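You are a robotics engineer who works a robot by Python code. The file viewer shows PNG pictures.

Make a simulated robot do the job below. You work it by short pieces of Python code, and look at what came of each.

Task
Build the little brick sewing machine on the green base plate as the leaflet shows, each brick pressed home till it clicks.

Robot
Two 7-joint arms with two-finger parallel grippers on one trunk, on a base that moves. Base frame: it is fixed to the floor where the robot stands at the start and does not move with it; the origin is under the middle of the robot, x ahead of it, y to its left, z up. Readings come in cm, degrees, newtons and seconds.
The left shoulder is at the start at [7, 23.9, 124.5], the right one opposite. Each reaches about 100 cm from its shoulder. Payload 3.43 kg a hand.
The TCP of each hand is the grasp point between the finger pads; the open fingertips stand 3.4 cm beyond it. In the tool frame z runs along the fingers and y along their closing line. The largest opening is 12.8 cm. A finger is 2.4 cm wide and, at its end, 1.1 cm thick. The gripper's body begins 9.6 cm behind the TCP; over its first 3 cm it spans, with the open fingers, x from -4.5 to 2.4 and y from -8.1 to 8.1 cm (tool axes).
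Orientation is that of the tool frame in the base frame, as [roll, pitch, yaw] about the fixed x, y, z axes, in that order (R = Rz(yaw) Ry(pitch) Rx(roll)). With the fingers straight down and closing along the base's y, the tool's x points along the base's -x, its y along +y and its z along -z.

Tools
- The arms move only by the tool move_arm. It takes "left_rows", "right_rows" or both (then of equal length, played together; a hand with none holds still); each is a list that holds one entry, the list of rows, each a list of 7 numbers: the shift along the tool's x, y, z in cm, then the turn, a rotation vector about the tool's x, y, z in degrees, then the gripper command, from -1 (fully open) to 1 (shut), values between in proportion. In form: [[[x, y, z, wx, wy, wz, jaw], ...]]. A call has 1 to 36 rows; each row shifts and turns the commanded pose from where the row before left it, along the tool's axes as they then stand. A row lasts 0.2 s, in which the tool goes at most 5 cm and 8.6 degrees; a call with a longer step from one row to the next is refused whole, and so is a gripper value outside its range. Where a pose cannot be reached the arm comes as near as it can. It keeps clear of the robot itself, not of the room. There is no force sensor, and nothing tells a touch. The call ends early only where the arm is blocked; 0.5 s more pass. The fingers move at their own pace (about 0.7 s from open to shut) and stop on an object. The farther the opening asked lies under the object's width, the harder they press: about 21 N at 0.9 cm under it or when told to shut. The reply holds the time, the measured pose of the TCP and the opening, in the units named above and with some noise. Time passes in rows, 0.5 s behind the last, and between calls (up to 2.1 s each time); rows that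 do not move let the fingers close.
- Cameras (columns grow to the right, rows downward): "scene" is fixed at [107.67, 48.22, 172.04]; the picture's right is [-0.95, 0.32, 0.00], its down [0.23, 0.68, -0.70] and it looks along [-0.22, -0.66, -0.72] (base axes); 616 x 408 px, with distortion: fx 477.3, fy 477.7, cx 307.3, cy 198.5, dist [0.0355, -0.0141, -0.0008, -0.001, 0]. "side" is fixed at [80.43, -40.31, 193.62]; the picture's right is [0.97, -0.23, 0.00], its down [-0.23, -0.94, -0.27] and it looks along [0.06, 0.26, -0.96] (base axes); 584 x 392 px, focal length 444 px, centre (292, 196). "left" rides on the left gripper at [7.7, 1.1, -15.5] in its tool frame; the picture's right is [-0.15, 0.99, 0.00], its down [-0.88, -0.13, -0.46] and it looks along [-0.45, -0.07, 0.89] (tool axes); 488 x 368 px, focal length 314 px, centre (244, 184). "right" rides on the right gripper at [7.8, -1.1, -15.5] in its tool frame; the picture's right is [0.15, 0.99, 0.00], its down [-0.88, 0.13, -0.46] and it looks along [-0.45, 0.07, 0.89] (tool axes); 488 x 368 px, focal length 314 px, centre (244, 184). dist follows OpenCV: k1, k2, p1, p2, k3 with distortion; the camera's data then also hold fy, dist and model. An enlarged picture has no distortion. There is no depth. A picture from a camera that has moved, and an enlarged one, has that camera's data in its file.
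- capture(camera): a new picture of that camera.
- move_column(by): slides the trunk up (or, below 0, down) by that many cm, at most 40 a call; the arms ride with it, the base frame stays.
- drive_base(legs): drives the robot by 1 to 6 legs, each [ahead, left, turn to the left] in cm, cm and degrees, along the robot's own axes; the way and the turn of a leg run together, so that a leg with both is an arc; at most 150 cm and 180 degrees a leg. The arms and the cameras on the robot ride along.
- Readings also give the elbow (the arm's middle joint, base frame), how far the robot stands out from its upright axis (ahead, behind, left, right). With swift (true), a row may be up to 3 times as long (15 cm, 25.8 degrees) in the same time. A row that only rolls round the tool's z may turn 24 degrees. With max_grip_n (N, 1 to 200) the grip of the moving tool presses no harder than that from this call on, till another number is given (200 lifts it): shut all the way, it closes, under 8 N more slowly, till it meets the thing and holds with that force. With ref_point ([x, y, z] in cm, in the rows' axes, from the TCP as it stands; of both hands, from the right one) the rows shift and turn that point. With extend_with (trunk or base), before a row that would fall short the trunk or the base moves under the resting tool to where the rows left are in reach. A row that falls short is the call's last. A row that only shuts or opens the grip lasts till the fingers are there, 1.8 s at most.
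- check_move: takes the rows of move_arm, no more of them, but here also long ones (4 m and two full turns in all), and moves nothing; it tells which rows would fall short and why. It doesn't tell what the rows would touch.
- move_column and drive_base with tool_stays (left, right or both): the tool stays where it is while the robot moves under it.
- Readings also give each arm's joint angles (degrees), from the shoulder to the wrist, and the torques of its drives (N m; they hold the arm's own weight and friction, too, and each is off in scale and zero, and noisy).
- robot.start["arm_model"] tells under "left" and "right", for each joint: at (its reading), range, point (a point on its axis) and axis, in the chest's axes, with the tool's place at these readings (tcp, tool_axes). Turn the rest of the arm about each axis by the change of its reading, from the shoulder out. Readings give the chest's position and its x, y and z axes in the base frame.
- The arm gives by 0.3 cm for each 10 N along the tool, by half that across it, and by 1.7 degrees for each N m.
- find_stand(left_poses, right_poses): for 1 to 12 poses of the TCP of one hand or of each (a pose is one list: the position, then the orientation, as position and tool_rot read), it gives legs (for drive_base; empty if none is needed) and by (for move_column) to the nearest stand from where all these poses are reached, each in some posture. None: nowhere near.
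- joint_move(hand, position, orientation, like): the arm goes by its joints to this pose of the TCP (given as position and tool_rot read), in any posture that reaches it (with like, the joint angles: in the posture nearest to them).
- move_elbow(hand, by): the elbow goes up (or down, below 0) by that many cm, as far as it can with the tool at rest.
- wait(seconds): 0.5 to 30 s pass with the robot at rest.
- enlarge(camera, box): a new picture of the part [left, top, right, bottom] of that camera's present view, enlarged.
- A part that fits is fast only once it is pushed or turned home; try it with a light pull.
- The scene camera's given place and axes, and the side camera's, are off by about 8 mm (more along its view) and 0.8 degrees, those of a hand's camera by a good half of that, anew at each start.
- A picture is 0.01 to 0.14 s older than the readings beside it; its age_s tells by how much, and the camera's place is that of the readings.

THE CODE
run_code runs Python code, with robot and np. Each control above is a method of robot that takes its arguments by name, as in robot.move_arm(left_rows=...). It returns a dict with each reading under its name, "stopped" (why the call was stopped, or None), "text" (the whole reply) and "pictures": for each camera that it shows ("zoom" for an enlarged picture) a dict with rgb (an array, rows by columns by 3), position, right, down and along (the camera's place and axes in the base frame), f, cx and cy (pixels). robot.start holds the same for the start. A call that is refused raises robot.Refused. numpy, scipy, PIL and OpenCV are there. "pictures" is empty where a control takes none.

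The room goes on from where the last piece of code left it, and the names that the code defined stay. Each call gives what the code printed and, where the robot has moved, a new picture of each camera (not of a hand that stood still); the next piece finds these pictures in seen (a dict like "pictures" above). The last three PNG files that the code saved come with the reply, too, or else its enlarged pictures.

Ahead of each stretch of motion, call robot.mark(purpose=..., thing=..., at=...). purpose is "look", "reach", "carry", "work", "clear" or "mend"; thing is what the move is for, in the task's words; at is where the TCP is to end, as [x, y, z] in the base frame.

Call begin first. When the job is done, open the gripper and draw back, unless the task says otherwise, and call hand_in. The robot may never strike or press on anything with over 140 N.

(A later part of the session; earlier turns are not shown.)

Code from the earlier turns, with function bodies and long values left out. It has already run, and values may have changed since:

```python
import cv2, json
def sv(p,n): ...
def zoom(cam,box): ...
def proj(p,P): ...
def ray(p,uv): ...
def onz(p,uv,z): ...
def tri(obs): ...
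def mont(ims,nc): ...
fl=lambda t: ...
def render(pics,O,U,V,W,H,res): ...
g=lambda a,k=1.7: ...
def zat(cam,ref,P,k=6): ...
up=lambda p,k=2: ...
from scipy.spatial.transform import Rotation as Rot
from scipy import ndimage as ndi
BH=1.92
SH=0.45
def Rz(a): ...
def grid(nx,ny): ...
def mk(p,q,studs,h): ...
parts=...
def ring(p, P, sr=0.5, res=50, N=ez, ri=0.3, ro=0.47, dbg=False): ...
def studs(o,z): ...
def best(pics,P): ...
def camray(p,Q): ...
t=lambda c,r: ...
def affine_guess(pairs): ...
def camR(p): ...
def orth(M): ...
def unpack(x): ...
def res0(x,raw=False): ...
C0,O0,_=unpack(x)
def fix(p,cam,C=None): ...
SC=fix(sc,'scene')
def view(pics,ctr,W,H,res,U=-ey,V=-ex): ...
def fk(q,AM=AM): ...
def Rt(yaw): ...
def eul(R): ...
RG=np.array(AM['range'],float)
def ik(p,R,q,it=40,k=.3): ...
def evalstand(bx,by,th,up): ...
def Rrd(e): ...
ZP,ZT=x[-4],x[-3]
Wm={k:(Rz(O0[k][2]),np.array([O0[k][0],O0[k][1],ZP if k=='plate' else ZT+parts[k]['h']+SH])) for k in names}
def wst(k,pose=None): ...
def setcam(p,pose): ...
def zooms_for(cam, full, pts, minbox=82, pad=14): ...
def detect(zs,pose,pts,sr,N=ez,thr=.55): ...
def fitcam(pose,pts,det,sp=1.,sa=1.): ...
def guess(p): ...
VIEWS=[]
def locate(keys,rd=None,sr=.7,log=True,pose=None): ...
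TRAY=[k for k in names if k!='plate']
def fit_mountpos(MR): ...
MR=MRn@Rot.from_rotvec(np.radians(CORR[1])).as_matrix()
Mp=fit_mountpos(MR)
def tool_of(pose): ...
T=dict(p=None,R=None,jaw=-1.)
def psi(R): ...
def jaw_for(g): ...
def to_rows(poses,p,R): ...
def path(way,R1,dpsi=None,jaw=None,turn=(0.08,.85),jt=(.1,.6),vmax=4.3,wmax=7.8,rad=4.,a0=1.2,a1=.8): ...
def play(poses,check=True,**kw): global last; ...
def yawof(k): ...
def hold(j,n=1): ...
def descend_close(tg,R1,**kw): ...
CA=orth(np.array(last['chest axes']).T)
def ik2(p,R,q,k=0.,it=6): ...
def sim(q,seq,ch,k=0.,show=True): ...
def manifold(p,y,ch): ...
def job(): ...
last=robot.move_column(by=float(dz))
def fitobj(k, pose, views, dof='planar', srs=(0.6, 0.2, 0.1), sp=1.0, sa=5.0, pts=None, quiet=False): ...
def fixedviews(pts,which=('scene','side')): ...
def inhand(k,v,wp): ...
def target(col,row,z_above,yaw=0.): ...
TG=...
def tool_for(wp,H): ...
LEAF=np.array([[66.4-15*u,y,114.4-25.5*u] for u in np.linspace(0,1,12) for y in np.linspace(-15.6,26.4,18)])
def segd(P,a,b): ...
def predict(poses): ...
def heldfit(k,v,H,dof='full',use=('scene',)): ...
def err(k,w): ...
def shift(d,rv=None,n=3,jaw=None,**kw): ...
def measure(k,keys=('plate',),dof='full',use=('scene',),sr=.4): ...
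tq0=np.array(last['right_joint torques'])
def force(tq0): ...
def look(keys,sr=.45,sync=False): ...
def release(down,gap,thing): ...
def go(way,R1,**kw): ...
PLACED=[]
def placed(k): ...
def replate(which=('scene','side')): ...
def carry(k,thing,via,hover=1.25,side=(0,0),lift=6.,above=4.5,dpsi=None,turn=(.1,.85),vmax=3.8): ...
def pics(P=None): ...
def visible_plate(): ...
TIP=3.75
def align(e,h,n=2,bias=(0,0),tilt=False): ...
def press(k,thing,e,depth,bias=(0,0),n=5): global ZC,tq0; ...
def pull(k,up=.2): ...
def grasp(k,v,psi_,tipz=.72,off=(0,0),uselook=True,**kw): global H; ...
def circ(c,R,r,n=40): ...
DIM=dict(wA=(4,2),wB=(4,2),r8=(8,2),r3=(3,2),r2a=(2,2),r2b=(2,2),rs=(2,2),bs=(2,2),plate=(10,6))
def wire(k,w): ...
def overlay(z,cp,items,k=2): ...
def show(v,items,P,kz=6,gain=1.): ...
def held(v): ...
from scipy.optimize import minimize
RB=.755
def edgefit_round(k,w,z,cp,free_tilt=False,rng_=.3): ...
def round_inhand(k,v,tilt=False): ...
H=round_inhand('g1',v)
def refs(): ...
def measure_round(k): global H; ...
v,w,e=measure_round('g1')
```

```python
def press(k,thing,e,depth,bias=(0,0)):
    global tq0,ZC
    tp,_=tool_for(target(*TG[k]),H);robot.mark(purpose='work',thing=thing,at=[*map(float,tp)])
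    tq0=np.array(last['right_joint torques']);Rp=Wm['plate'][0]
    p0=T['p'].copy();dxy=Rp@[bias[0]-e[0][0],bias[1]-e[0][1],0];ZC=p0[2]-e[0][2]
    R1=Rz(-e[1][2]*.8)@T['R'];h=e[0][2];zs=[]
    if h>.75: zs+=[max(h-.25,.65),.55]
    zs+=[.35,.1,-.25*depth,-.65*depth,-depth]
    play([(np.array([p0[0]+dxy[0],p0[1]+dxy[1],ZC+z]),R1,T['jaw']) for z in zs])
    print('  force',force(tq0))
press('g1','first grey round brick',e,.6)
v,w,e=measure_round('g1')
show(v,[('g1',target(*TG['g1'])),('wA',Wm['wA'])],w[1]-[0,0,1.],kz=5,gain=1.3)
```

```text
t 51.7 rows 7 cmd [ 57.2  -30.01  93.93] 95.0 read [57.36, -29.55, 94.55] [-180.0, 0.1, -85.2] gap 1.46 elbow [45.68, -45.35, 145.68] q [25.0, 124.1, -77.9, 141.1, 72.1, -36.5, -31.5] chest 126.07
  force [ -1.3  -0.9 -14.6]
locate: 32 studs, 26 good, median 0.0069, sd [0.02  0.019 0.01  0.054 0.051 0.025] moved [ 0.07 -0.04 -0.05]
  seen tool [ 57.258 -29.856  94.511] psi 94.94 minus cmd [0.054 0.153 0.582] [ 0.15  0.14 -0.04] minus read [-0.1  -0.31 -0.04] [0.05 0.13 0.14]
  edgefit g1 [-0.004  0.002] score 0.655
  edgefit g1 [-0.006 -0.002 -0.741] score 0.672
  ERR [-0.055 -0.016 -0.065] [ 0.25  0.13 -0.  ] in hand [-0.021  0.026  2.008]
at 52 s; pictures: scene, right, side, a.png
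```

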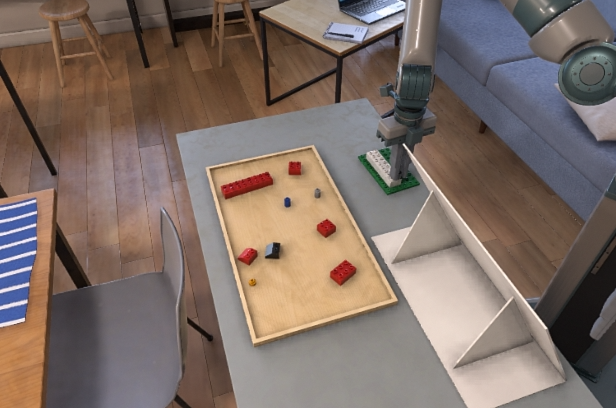

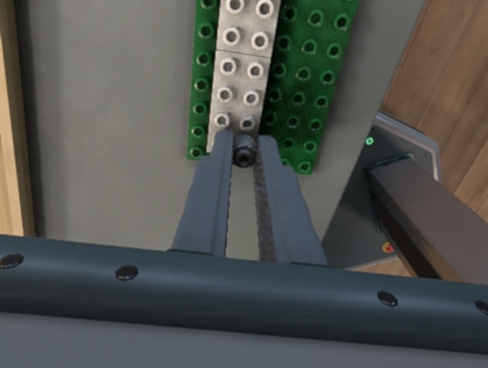

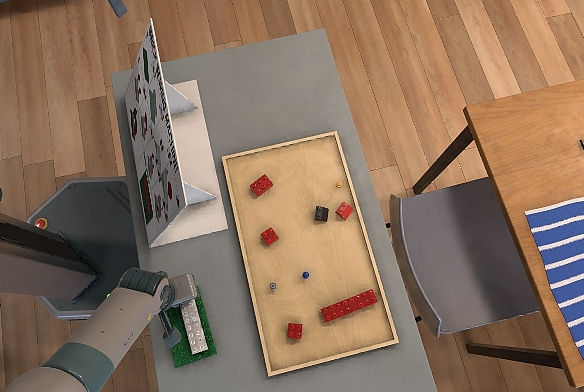

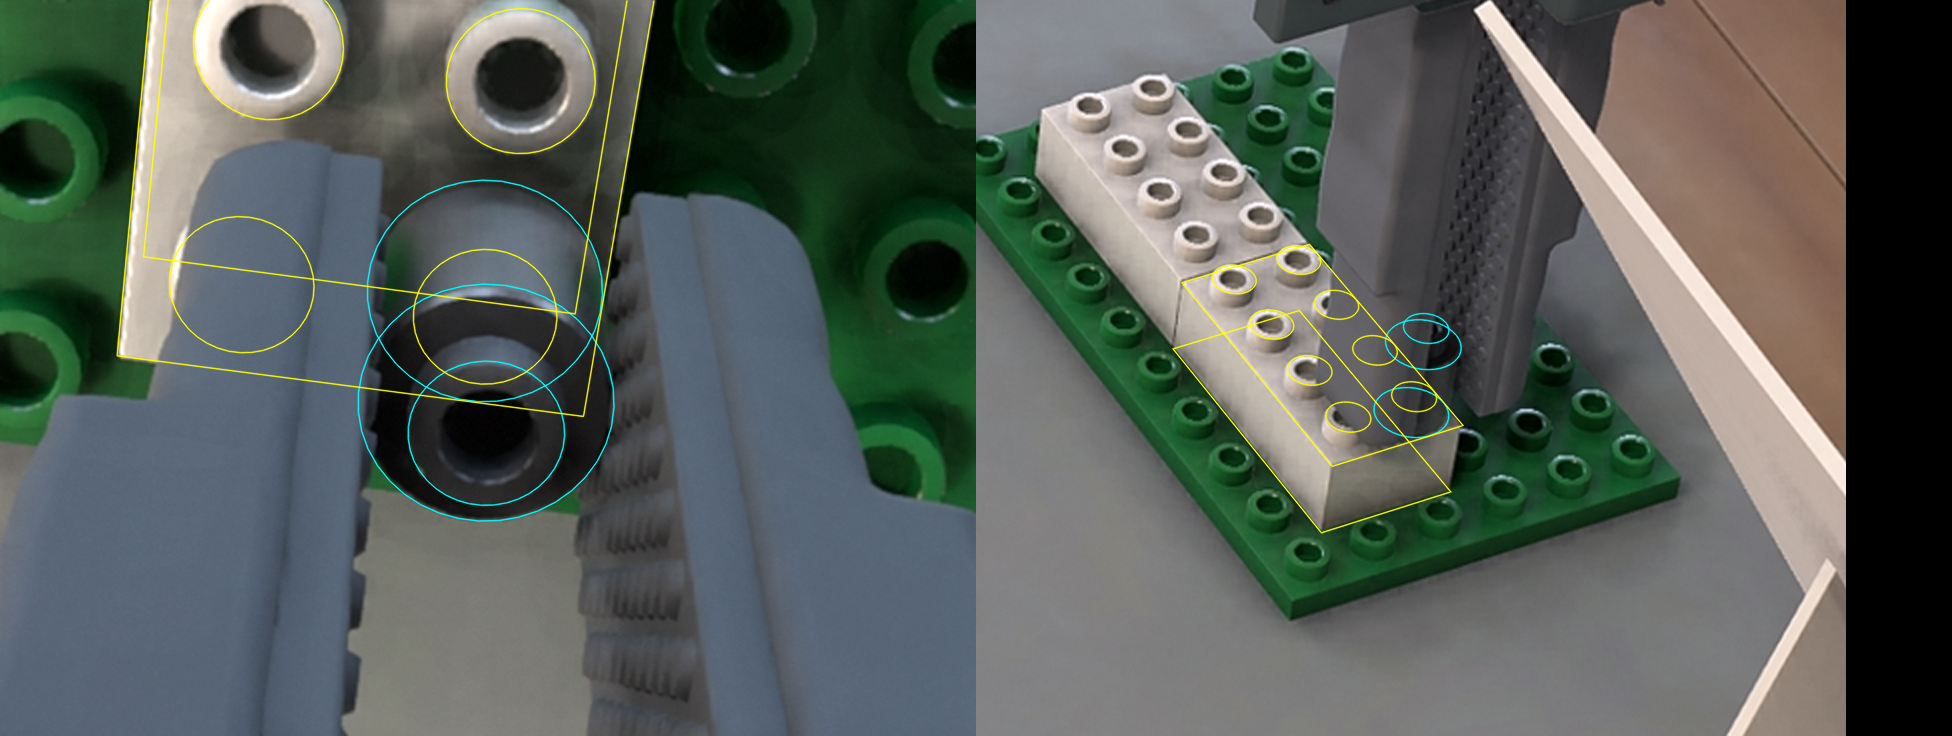

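```python
lift=pull('g1',.15)
if lift>.06:
    release(.18,3.2,'first grey round brick');placed('g1')
    TG['g2']=(2,1,2*BH,45)
    c=Wm['g2'][1];ps_=yawof('plate')+180+45
    robot.mark(purpose='reach',thing='second grey round brick',at=[c[0],c[1],92.9])
    go([T['p']+[0,0,5.5],[c[0]-1,c[1],101],[c[0],c[1],96]],Rt(ps_),rad=[3,4],jaw=jaw_for(3.4),turn=(.12,.9))
    v=look(TRAY);replate()
pics()
```

```text
t 52.8 rows 3 cmd [ 57.2  -30.01  94.68] 95.0 read [57.23, -29.6, 94.61] [179.9, 0.4, -85.3] gap 1.46 elbow [45.12, -45.54, 145.84] q [25.8, 124.7, -78.0, 141.4, 73.3, -37.0, -32.6] chest 125.83
  fit plate [24, 26] res [0.005 0.02  0.025] change [-0.067 -0.071  0.063  0.082  0.15   0.029] sd [0.001 0.001 0.002 0.017 0.025 0.01 ]
  PULL: plate under the part rose by 0.07 force [-0.3 -0.6  3.7]
t 53.5 rows 2 cmd [ 57.2  -30.01  94.5 ] 95.0 read [57.25, -29.54, 94.34] [179.8, 0.4, -85.3] gap 3.15 elbow [45.44, -45.84, 145.61] q [25.7, 124.4, -78.2, 141.1, 73.3, -36.9, -32.7] chest 125.84
predict: rows 12 err 0.0 max step 12 clear arm/hand [11.2  6.1] q end [  21.  109.  -52.  107.  100.  -57. -104.] elbow [ 53. -46. 137.] margin [87. 15. 70.  2. 59. 57. 67.]
t 56.4 rows 12 cmd [ 78.08 -31.74  96.  ] 140.0 read [78.19, -31.3, 95.86] [-180.0, 0.1, -40.3] gap 3.35 elbow [53.04, -45.2, 138.25] q [19.0, 109.9, -50.9, 108.1, 100.7, -55.8, -103.6] chest 125.87
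locate: 8 studs, 8 good, median 0.0020, sd [0.083 0.022 0.016 0.179 0.137 0.061] moved [0.21 0.09 0.05]
  seen tool [ 78.225 -31.565  95.909] psi 139.74 minus cmd [ 0.144  0.178 -0.091] [-0.21  0.28 -0.23] minus read [ 0.04 -0.26  0.05] [-0.28  0.21  0.04]
  fit plate [33, 16] res [0.007 0.014 0.019] change [-0.068 -0.117  0.016] sd [0.001 0.001 0.009]
at 56 s; pictures: scene, right, side, a.png
```

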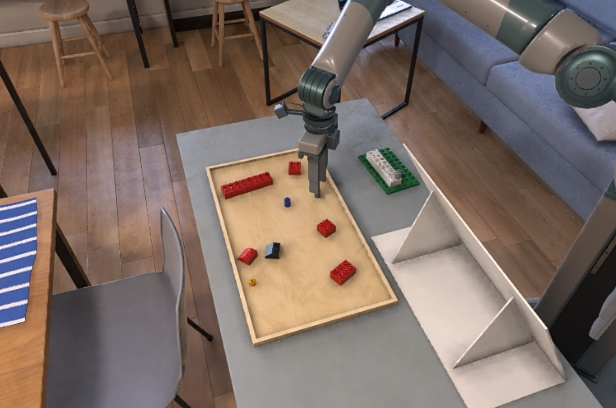

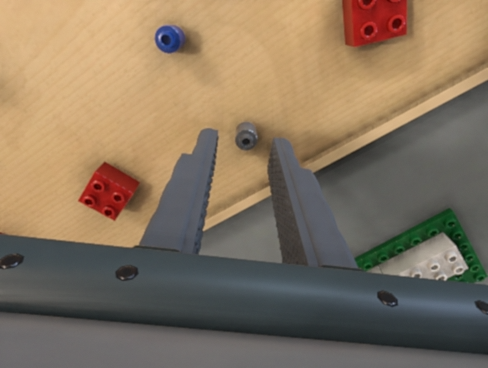

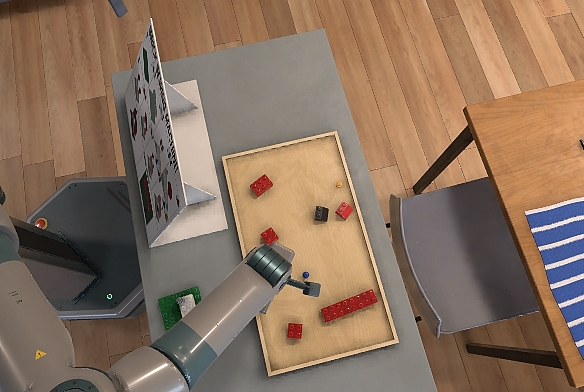

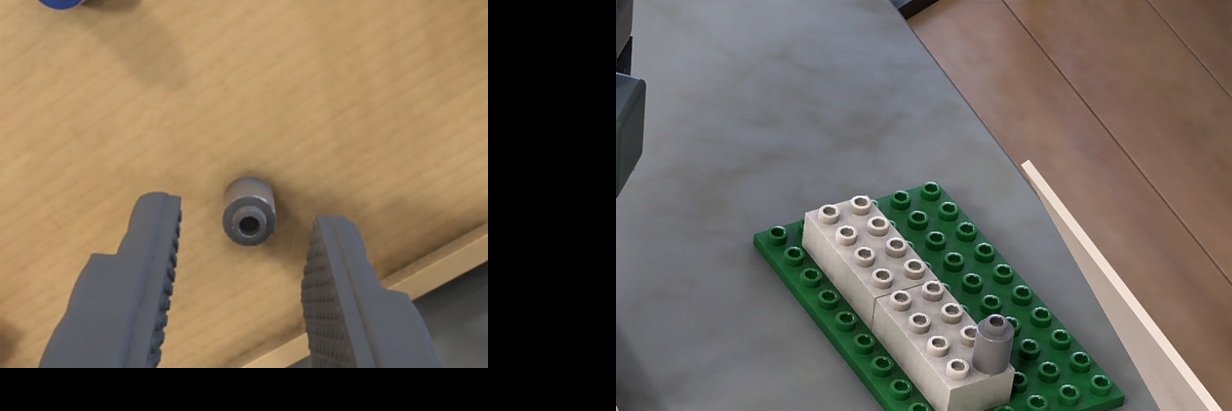

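```python
grasp('g2',v,ps_)
v=VIEWS[-1];H=round_inhand('g2',v);print(H[1].round(3))
assert abs(last['right_finger_gap']-1.46)<.12
carry('g2','second grey round brick',[],hover=1.0,lift=7,above=4.5)
v,w,e=measure_round('g2')
show(v,[('g2',w),('wA',Wm['wA']),('g1',Wm['g1'])],w[1]-[0,0,1.5],kz=4,gain=1.3)
```

```text
t 57.8 rows 4 cmd [ 78.08 -31.74  92.9 ] 140.0 read [77.95, -31.49, 92.98] [-180.0, 0.2, -40.4] gap 1.45 elbow [54.22, -45.71, 136.73] q [17.9, 107.7, -52.6, 107.4, 98.3, -53.4, -102.6] chest 125.87
locate: 7 studs, 7 good, median 0.0019, sd [0.071 0.024 0.013 0.172 0.147 0.063] moved [ 0.2   0.14 -0.  ]
  seen tool [ 78.04  -31.698  92.954] psi 139.66 minus cmd [-0.041  0.045  0.051] [-0.11  0.1  -0.31] minus read [ 0.09 -0.21 -0.03] [-0.24 -0.06  0.06]
  fit g2 [1] res [0.] change [ 0.013 -0.037  0.   ] sd [0.005 0.005 5.   ]
  in hand [0.094 0.022 2.151] [-179.86    0.01    0.  ]
  edgefit g2 [-0.04   0.016] score 0.664
  edgefit g2 [-0.002  0.    -0.41 ] score 0.671
[0.052 0.013 2.151]
predict: rows 12 err 0.0 max step 6 clear arm/hand [11.7  4.8] q end [ 28. 126. -77. 137.  81. -38. -87.] elbow [ 44. -46. 146.] margin [84. 17. 70.  6. 60. 58. 67.]
t 60.8 rows 12 cmd [ 58.88 -31.41  95.72] 140.0 read [58.91, -31.17, 95.74] [-180.0, 0.2, -40.4] gap 1.45 elbow [44.16, -45.43, 146.67] q [26.3, 126.4, -76.9, 138.1, 80.9, -36.9, -85.6] chest 125.78
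locate: 44 studs, 39 good, median 0.0053, sd [0.014 0.013 0.008 0.035 0.032 0.015] moved [ 0.03 -0.01  0.01]
  seen tool [ 58.83  -31.529  95.73 ] psi 139.67 minus cmd [-0.051 -0.119  0.012] [-0.11  0.1  -0.32] minus read [-0.08 -0.36 -0.01] [-0.24 -0.05  0.07]
  edgefit g2 [ 0.003 -0.009] score 0.661
  edgefit g2 [-0.003  0.001 -0.399] score 0.671
  ERR [ 0.123 -0.065  1.012] [-0.01 -0.   -0.  ] in hand [0.056 0.021 2.151]
at 61 s; pictures: scene, right, side, a.png
```

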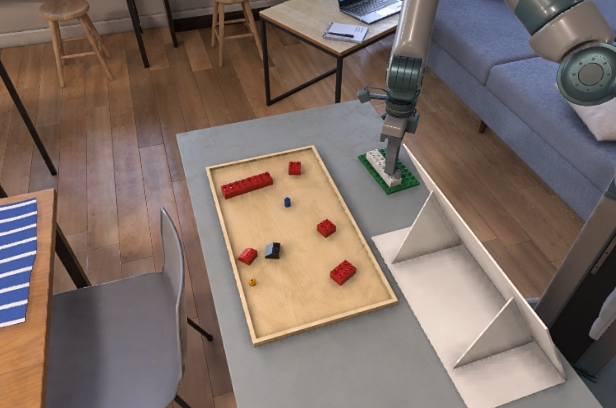

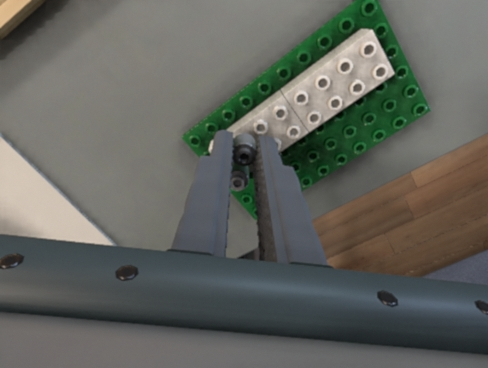

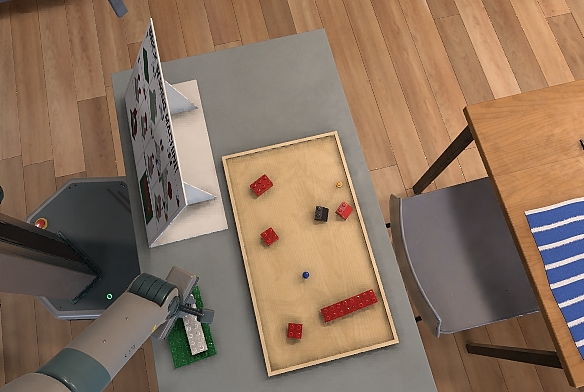

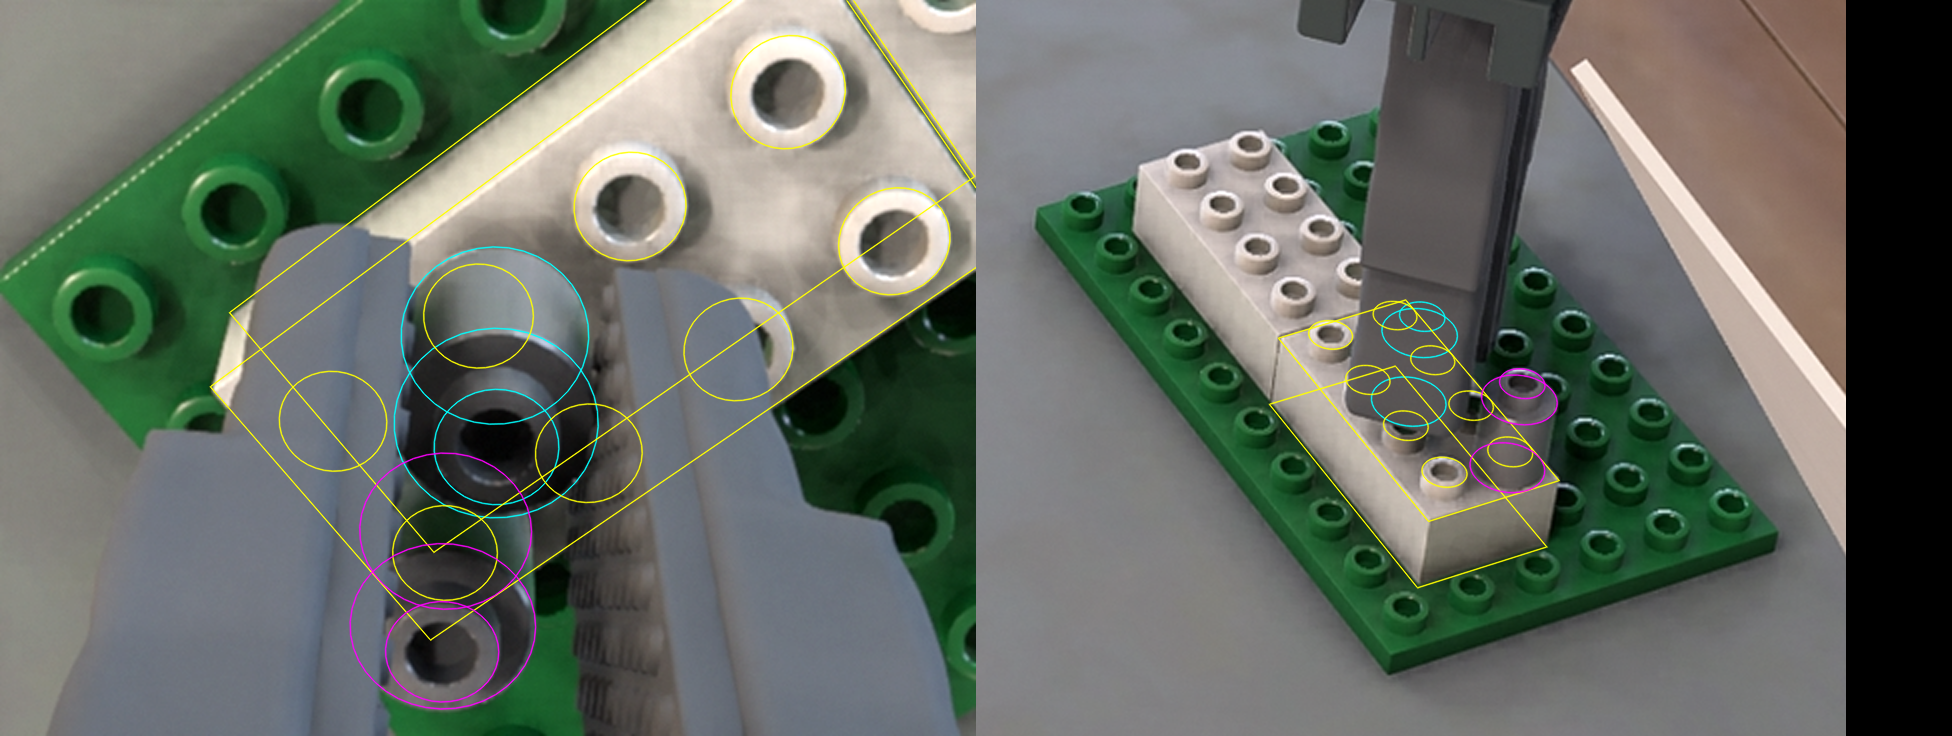

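```python
press('g2','second grey round brick',e,.6)
v,w,e=measure_round('g2')
show(v,[('g2',target(*TG['g2'])),('wA',Wm['wA']),('g1',Wm['g1'])],w[1]-[0,0,1.],kz=4,gain=1.3)
```

```text
t 62.4 rows 7 cmd [ 58.94 -31.28  94.11] 140.0 read [58.93, -31.11, 94.65] [-180.0, 0.0, -40.3] gap 1.45 elbow [44.93, -45.63, 145.8] q [26.2, 124.7, -77.7, 137.8, 78.0, -36.8, -83.1] chest 125.94
  force [ -1.   -0.3 -12. ]
locate: 42 studs, 41 good, median 0.0045, sd [0.012 0.012 0.008 0.034 0.029 0.015] moved [0.02 0.06 0.09]
  seen tool [ 58.846 -31.376  94.718] psi 139.74 minus cmd [-0.089 -0.094  0.612] [-0.17 -0.06 -0.25] minus read [-0.08 -0.27  0.07] [-0.17 -0.06  0.04]
  edgefit g2 [-0.002  0.012] score 0.625
  edgefit g2 [ 0.    -0.011 -0.434] score 0.631
  ERR [-0.036 -0.024 -0.   ] [ 0.15 -0.08 -0.  ] in hand [0.052 0.009 2.151]
at 62 s; pictures: scene, right, side, a.png
```

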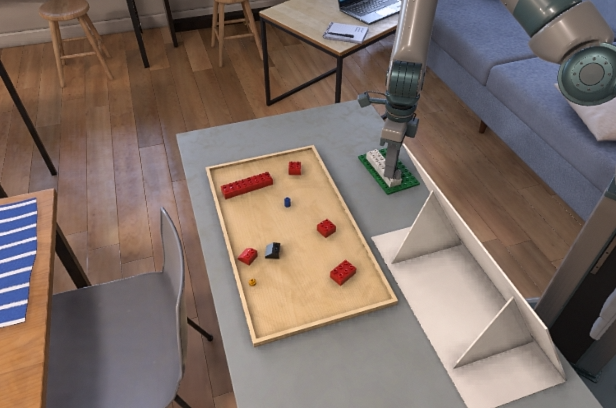

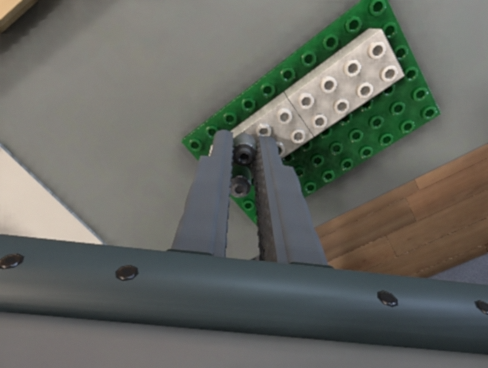

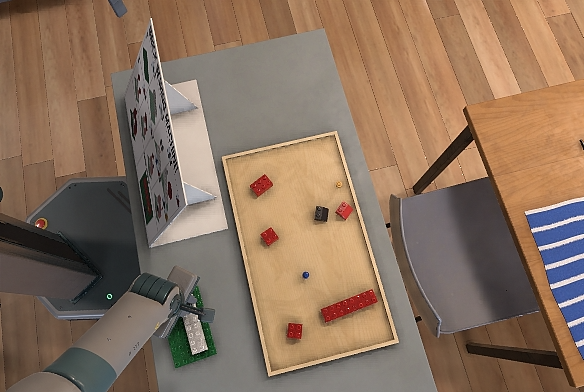

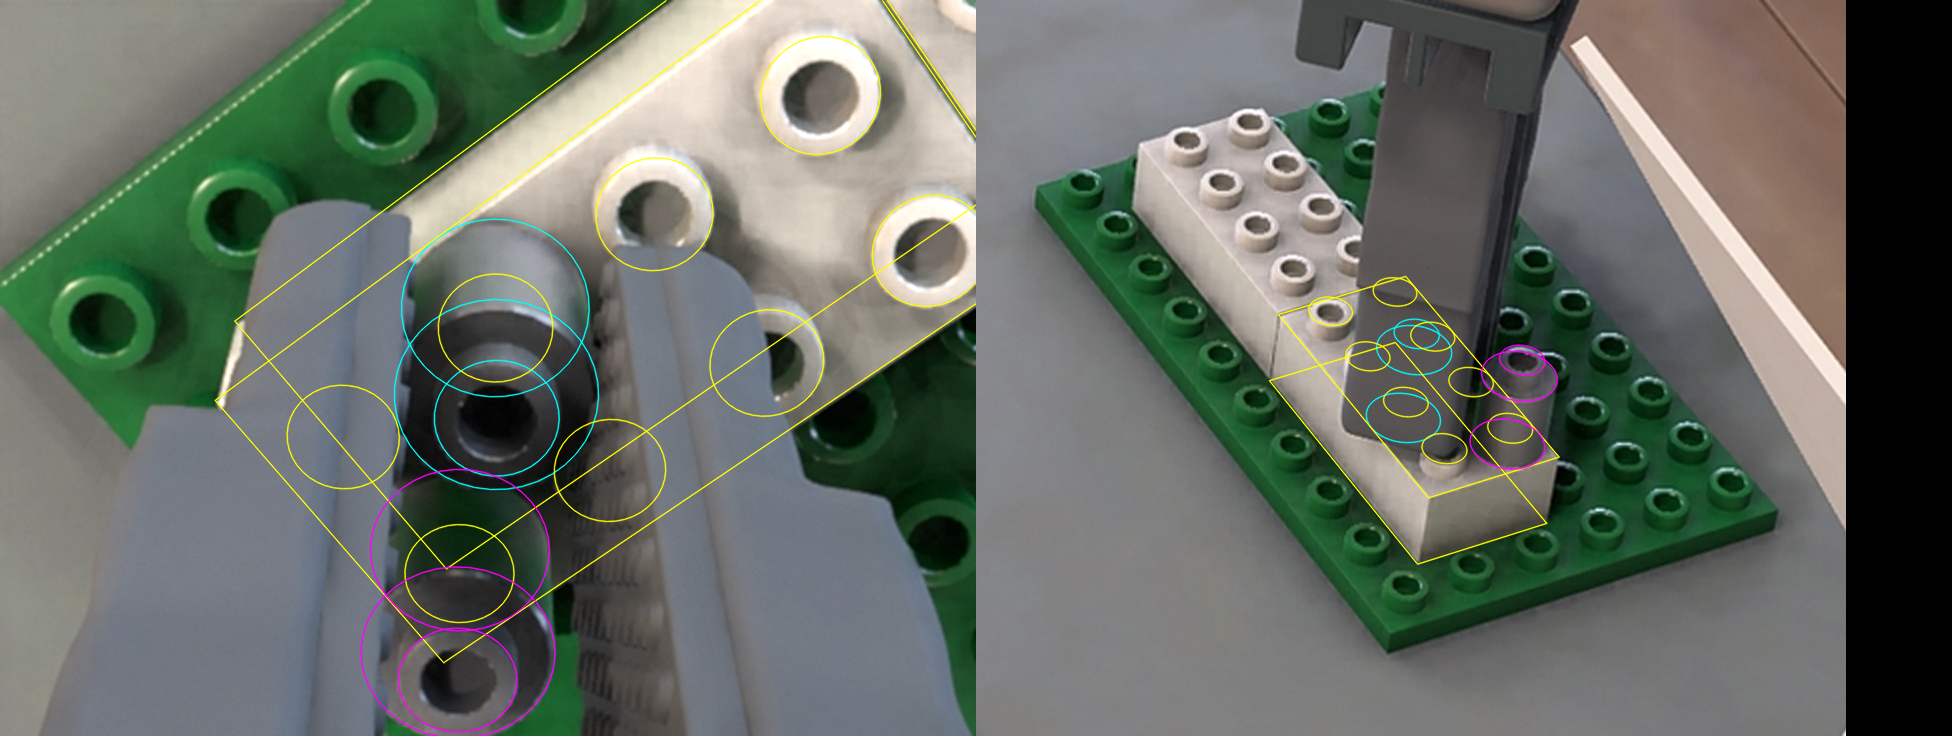

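```python
lift=pull('g2',.2)
def predict(poses,q=None,sub=5,k=.1,quiet=False):
    q=np.array(last['right_joint angles']) if q is None else q;ch=np.array(last['chest position']);cl=[99,99];em=0;dq=0;qs_=[]
    p0,R0_,_,_=fk(q);p0=ch+CA@p0;R0_=CA@R0_
    for p,R,_ in poses:
        qa=q;rv=Rot.from_matrix(R@R0_.T).as_rotvec()
        for u in np.arange(1,sub+1)/sub: q,e,pts=ik2(CA.T@(p0+(p-p0)*u-ch),CA.T@Rot.from_rotvec(rv*u).as_matrix()@R0_,q,k,2)
        p0,R0_=p,R;dq=max(dq,np.abs(qa-q).max());Pw=ch+pts@CA.T;em=max(em,e);qs_.append(q)
        cl[0]=min(cl[0],segd(LEAF,Pw[1],Pw[3])-6,segd(LEAF,Pw[3],Pw[5])-5)
        Lt=(LEAF-p)@R;cl[1]=min(cl[1],np.linalg.norm(np.maximum(0,np.maximum(np.array([-7,-8.5,-26])-Lt,Lt-np.array([10,8.5,3.4]))),axis=1).min())
    qs_=np.array(qs_)
    if not quiet: print('predict: rows',len(poses),'err',round(em,2),'max step',round(dq),'clear arm/hand',np.round(cl,1),'q end',q.round(0),'elbow',Pw[3].round(0),'margin',np.minimum(qs_-RG[:,0],RG[:,1]-qs_).min(0).round(0))
    return cl,q
c=Wm['r3'][1];ps_=yawof('r3')
for via in([82,-32,101],[84,-30,110],[80,-33,118]):
  for y_ in(ps_,ps_+180):
    ps=path([T['p']+[0,0,5.5],via,[c[0]+1,c[1],via[2]],[c[0],c[1],96]],Rt(y_),rad=[3,14,8],turn=(.1,.8))
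    print(via,round(y_),end=' ');predict(ps)
pics()
```

```text
t 63.6 rows 3 cmd [ 58.94 -31.28  94.91] 140.0 read [58.84, -31.0, 94.91] [-180.0, 0.2, -40.3] gap 1.45 elbow [45.23, -45.9, 146.06] q [26.1, 125.1, -77.4, 138.1, 78.7, -36.8, -83.5] chest 125.84
  fit plate [26, 25] res [0.007 0.017 0.03 ] change [-0.027  0.102  0.204  0.007  0.134 -0.07 ] sd [0.001 0.001 0.002 0.021 0.024 0.011]
  PULL: plate under the part rose by 0.199 force [-0.5 -1.3  3.7]
[82, -32, 101] 25 predict: rows 23 err 0.0 max step 11 clear arm/hand [10.1  1.9] q end [-42. 125.   8. 111. 105. -46.  39.] elbow [ 67. -28. 142.] margin [24. 16. 71.  6. 55. 55. 78.]
[82, -32, 101] 205 predict: rows 17 err 0.0 max step 12 clear arm/hand [3.3 4.6] q end [  33.   67.  -27.  111.   75. -104. -141.] elbow [ 64. -36. 112.] margin [84. 16. 71.  6. 60.  7. 24.]
[84, -30, 110] 25 predict: rows 23 err 0.0 max step 10 clear arm/hand [10.3  1.9] q end [-42. 141.  -7. 111. 126. -28.  25.] elbow [ 68. -19. 148.] margin [24.  6. 71.  6. 31. 56. 76.]
[84, -30, 110] 205 predict: rows 19 err 0.0 max step 15 clear arm/hand [9.8 4.4] q end [ -45.  119.   16.  111.  100.  -53. -139.] elbow [ 67. -31. 139.] margin [21. 16. 71.  6. 54. 35. 26.]
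[80, -33, 118] 25 predict: rows 24 err 0.0 max step 13 clear arm/hand [10.3  1.9] q end [-43. 145. -10. 111. 135. -24.  17.] elbow [ 68. -16. 149.] margin [23.  0. 71.  6. 17. 53. 74.]
[80, -33, 118] 205 predict: rows 21 err 0.0 max step 10 clear arm/hand [10.   4.6] q end [ -43.  123.   11.  111.  103.  -49. -140.] elbow [ 67. -30. 141.] margin [23. 15. 71.  6. 44. 36. 25.]
at 64 s; pictures: scene, side, a.png
```

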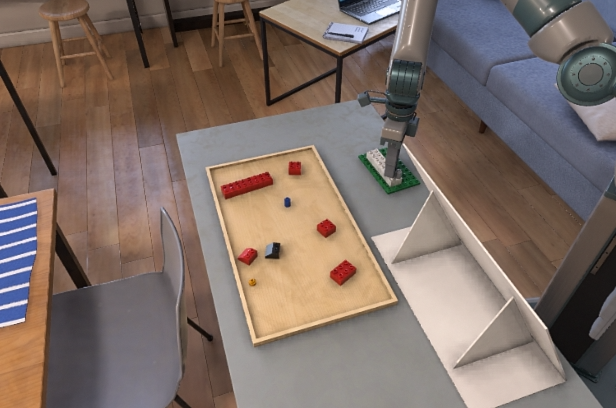

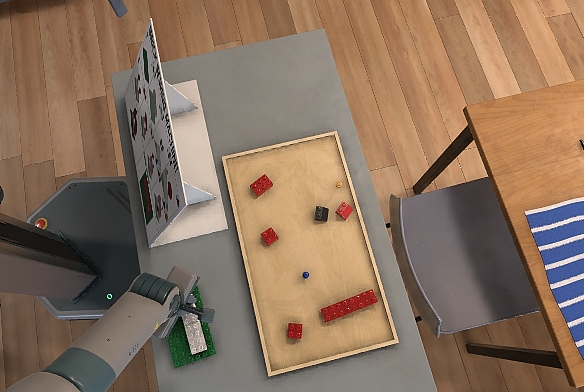

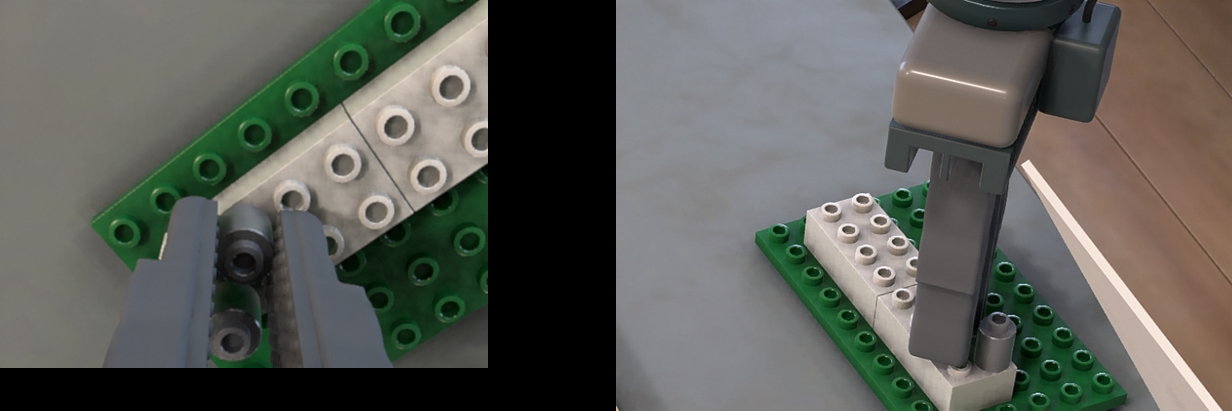

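```python
BOX=[([-4.6,-8.3,-18],[2.6,8.3,-9.6]),([-7.5,-2.6,-17],[-4,2.6,-10]),([0,-3.5,-21],[10,1.5,-13]),([-5,-5,-29],[5,5,-17]),([-1.3,-4.8,-9.6],[1.3,4.8,3.8])]
def handclear(poses): return round(min(np.linalg.norm(np.maximum(0,np.maximum(np.array(lo)-(LEAF-p)@R,(LEAF-p)@R-np.array(hi))),axis=1).min() for p,R,_ in poses for lo,hi in BOX),1)
def go(way,R1,**kw):
    ps=path(way,R1,**kw);cl,_=predict(ps);hc=handclear(ps);print('  hand clearance',hc)
    assert cl[0]>2.5 and hc>2.5
    return play(ps)
release(.22,3.2,'second grey round brick');placed('g2')
robot.mark(purpose='reach',thing='red 2x3 brick',at=[c[0],c[1],92.9])
go([T['p']+[0,0,6],[83,-32,104],[c[0]+1,c[1],102],[c[0],c[1],96]],Rt(ps_),rad=[3,14,5],jaw=jaw_for(5.0),turn=(.1,.85))
v=look(TRAY);replate()
def survey(ks):
    for k in ks:
        vw=fixedviews(wst(k));w=fitobj(k,Wm[k],vw,'z',srs=(.2,.1),quiet=True);n=[len(detect(zs,cp,wst(k,w),.1)) for zs,cp in vw];print('  survey',k,n,*err(k,w))
survey(['wA','wB','g1','g2'])
pics()
```

```text
t 64.3 rows 2 cmd [ 58.94 -31.28  94.69] 140.0 read [58.89, -31.03, 94.82] [-179.9, 0.2, -40.2] gap 3.17 elbow [45.2, -45.68, 145.75] q [26.0, 125.0, -77.3, 137.9, 78.9, -36.8, -83.7] chest 125.85
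predict: rows 22 err 0.0 max step 11 clear arm/hand [10.2  1.9] q end [-41. 131.   2. 111. 112. -39.  36.] elbow [ 67. -25. 145.] margin [25. 15. 71.  6. 47. 57. 78.]
  hand clearance 4.8
t 69.2 rows 22 cmd [80.88 -7.3  96.  ] 25.2 read [80.83, -7.08, 96.06] [179.9, -0.3, -154.9] gap 4.97 elbow [67.19, -24.79, 145.67] q [-40.6, 132.3, 0.7, 112.2, 112.0, -37.9, 35.9] chest 126.01
locate: 6 studs, 6 good, median 0.0021, sd [0.016 0.067 0.018 0.11  0.131 0.04 ] moved [-0.01  0.11 -0.04]
  seen tool [80.684 -7.311 96.002] psi 25.05 minus cmd [-0.197 -0.016  0.002] [-0.25  0.38 -0.15] minus read [-0.15 -0.23 -0.06] [-0.22  0.07 -0.05]
  fit plate [27, 43] res [0.007 0.015 0.026] change [ 0.016  0.083 -0.041] sd [0.001 0.001 0.007]
  survey wA [4, 6] [-0.    0.01  0.01] [ 0.    0.   -0.02]
  survey wB [3, 8] [-0.004  0.005  0.002] [ 0.    0.   -0.02]
  survey g1 [1, 1] [0.009 0.024 0.01 ] [0. 0. 0.]
  survey g2 [1, 1] [0.002 0.015 0.012] [0. 0. 0.]
at 69 s; pictures: scene, right, side, a.png
```

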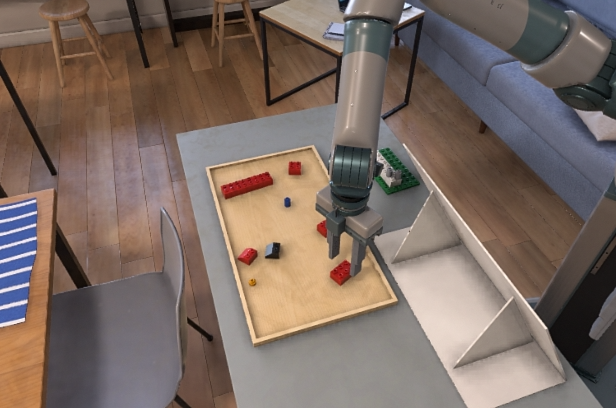

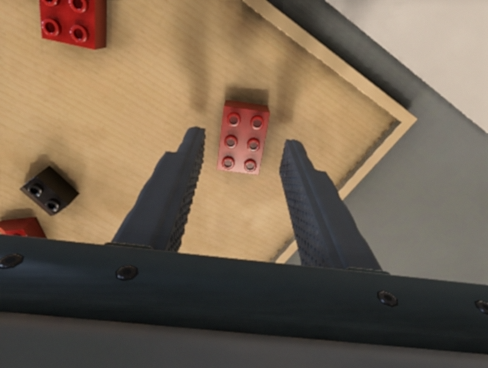

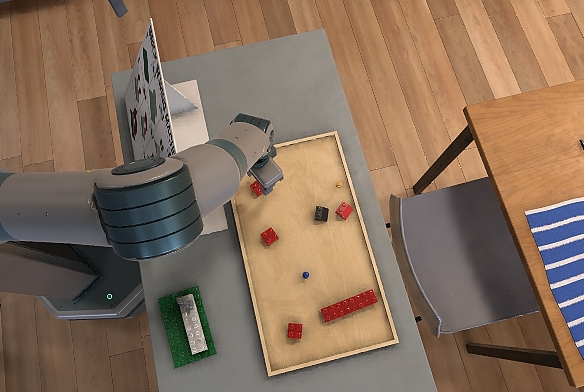

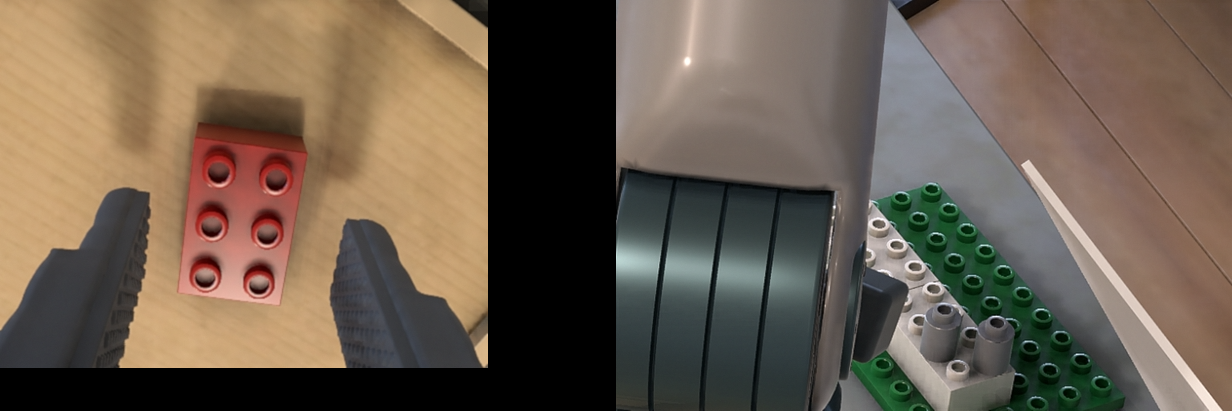

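```python
def model_edges(k,camloc):
    # edge samples (local frame, origin at the stud tops) seen from camloc; returns points, tangents
    L=[];Tn=[];h=parts[k]['h']
    for P in parts[k]['studs']:
        for r,n in((.47,36),(.305,24)):
            a_=np.linspace(0,2*np.pi,n,endpoint=False);L.append(P+np.c_[r*np.cos(a_),r*np.sin(a_),0*a_]);Tn.append(np.c_[-np.sin(a_),np.cos(a_),0*a_])
    a_,b_=DIM[k][0]*.8-.01,DIM[k][1]*.8-.01;top=0 if k in('rs','bs') else a_
    def seg(p,q):
        p,q=np.array(p,float),np.array(q,float);n=int(np.linalg.norm(q-p)/.08);u=np.linspace(.04,.96,n)[:,None]
        L.append(p+u*(q-p));Tn.append(np.tile((q-p)/np.linalg.norm(q-p),(n,1)))
    C=[[top,-b_,-SH],[top,b_,-SH],[-a_,b_,-SH],[-a_,-b_,-SH]]
    for i in range(4): seg(C[i],C[(i+1)%4])
    zb=-SH-h
    if camloc[0]>a_: seg([a_,-b_,zb],[a_,b_,zb])
    if camloc[0]<-a_: seg([-a_,-b_,zb],[-a_,b_,zb])
    if camloc[1]>b_+1: seg([-a_,b_,zb],[a_,b_,zb])
    if camloc[1]<-b_-1: seg([-a_,-b_,zb],[a_,-b_,zb])
    return np.vstack(L),np.vstack(Tn)
def finger_hidden(P,cam,tool,gap):
    if tool is None: return np.zeros(len(P),bool)
    p,R=tool;A=(P-p)@R;c_=(cam-p)@R;hid=np.zeros(len(P),bool);d=c_-A
    for lo,hi in[([-1.25,gap/2+.02,-9.6],[1.25,gap/2+1.3,TIP]),([-1.25,-gap/2-1.3,-9.6],[1.25,-gap/2-.02,TIP]),([-1.25,gap/2+.02,-9.6],[1.25,gap/2+2,0]),([-1.25,-gap/2-2,-9.6],[1.25,-gap/2-.02,0]),([-4.5,-8.1,-18],[2.4,8.1,-9.6])]:
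        t1=(np.array(lo)-A)/d;t2=(np.array(hi)-A)/d;tn=np.minimum(t1,t2).max(1);tf=np.maximum(t1,t2).min(1);hid|=(tn<tf)&(tf>0)&(tn<1)
    return hid
def edgefit(k,w,views,dof='z',tool=None,coarse=0.):
    R0_,o0=w;D=[]
    for z,cp in views:
        L,Tn=model_edges(k,(cp[0]-o0)@R0_);q=setcam(z,cp);Pw=L@R0_.T+o0;u=proj(q,Pw);hh,ww=z['rgb'].shape[:2]
        ok=~finger_hidden(Pw,cp[0],tool,last['right_finger_gap']+.1)&(u[:,0]>8)&(u[:,0]<ww-8)&(u[:,1]>8)&(u[:,1]<hh-8)
        pxcm=z['f']/np.linalg.norm(cp[0]-o0);im=np.log(z['rgb'].astype(np.float32)+15);Gs={}
        for sg in(.04,.012):
            s_=max(.7,sg*pxcm);i2=np.dstack([ndi.gaussian_filter(im[...,c],s_) for c in range(3)]);Gs[sg]=[a_*s_ for a_ in np.gradient(i2,axis=(0,1))]
        D.append((q,L[ok],Tn[ok],Gs))
    def mkp(v):
        if dof=='planar': return Rz(v[2])@R0_,o0+[v[0],v[1],0]
        if dof=='z': return Rz(v[3])@R0_,o0+v[:3]
        return Rot.from_rotvec(np.radians(v[3:])).as_matrix()@R0_,o0+v[:3]
    def sc_(v,sg,each=False):
        R,o=mkp(v);tot=[]
        for q,L,Tn,Gs in D:
            if len(L)<20: continue
            u=proj(q,L@R.T+o);t_=proj(q,(L+.01*Tn)@R.T+o)-u;n=np.c_[-t_[:,1],t_[:,0]];n/=np.linalg.norm(n,axis=1)[:,None];co=[u[:,1]-.5,u[:,0]-.5];Gy,Gx=Gs[sg]
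            m=np.sqrt(sum((ndi.map_coordinates(Gx[...,c],co,order=1)*n[:,0]+ndi.map_coordinates(Gy[...,c],co,order=1)*n[:,1])**2 for c in range(3)));tot.append(np.mean(m/(m+.08)))
        return np.round(tot,3) if each else -np.mean(tot)
    st_=np.array({'planar':[.03,.03,.6],'z':[.03,.03,.03,.6],'full':[.03]*3+[.6]*3}[dof]);v=np.zeros(len(st_))
    if coarse:
        gs=np.arange(-coarse,coarse+.001,.04);v=min((np.r_[a_,b_,v[2:]] for a_ in gs for b_ in gs),key=lambda v:sc_(v,.04))
    for sg,m in((.04,1),(.012,.5),(.012,.3)):
        v=minimize(sc_,v,args=(sg,),method='Nelder-Mead',options=dict(initial_simplex=np.vstack([v,v+np.diag(st_*m)]),xatol=.002,fatol=1e-5,maxiter=600)).x
    print('  edgefit',k,v.round(3),'score',sc_(v,.012,True),[len(d[1]) for d in D]);return mkp(v)
def handzoom(v,k,w):
    full=setcam(v['full'],v['pose']);P=np.vstack(wire(k,w)) ;uv=proj(full,P);lo=np.maximum(uv.min(0)-8,0);hi=np.minimum(uv.max(0)+8,[488,368])
    return zoom('right',[lo[0],lo[1],hi[0],hi[1]])
def grasp(k,v,psi_,tipz=.72,off=(0,0)):
    global H
    c=Wm[k][1];T['p']=v['tool'][0].copy()
    descend_close([c[0]+off[0],c[1]+off[1],ZT+tipz+TIP],Rt(psi_))
    R_=Rrd(last['right_tool_rot']);p_=T['p'].copy();others=[j for j in TRAY if j!=k]
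    try:
        v2=look(others)
        if v2['sd'][:3].max()<.09 and np.abs(v2['tool'][0]-p_).max()<.35: p_,R_=v2['tool']
        else: print('  look not used')
    except Exception as ex_: print('  no look',repr(ex_)[:60])
    v2=dict(full=robot.capture(camera='right')['pictures']['right'],pose=(p_+R_@Mp,R_@MR),tool=(p_,R_))
    if k in DIM:
        w=edgefit(k,Wm[k],[(handzoom(v2,k,Wm[k]),v2['pose'])],'planar',v2['tool'],coarse=.28);H=(R_.T@w[0],R_.T@(w[1]-p_))
    else:
        H=(R_.T@Rz(psi(R_)-180),R_.T@(Wm[k][1]-p_));H[1][1]=.015;H=round_inhand(k,v2)
    print('  in hand',H[1].round(3),eul(H[0]).round(2));return v2
v=grasp('r3',v,ps_)
show(v,[('r3',held(v))],held(v)[1]-[0,0,1],kz=3.5,gain=1.2)
```

```text
t 70.8 rows 5 cmd [80.88 -7.3  92.9 ] 25.2 read [81.15, -7.12, 92.81] [179.6, -0.2, -154.9] gap 3.05 elbow [68.6, -23.94, 143.54] q [-45.7, 132.2, 1.7, 110.8, 109.7, -34.7, 37.3] chest 126.01
locate: 3 studs, 3 good, median 0.0000, sd [0.1   0.121 0.16  0.185 0.445 0.353] moved [-0.19  0.   -0.04]
  seen tool [80.846 -7.448 92.754] psi 25.16 minus cmd [-0.035 -0.153 -0.149] [ 0.07  0.31 -0.05] minus read [-0.3  -0.33 -0.06] [-0.21 -0.04  0.06]
  look not used
  edgefit r3 [ 0.139  0.102 -0.25 ] score [0.675] [560]
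  in hand [-0.176  0.019  2.1  ] [ 179.6     0.2  -179.85]
at 71 s; pictures: scene, right, side, a.png
```

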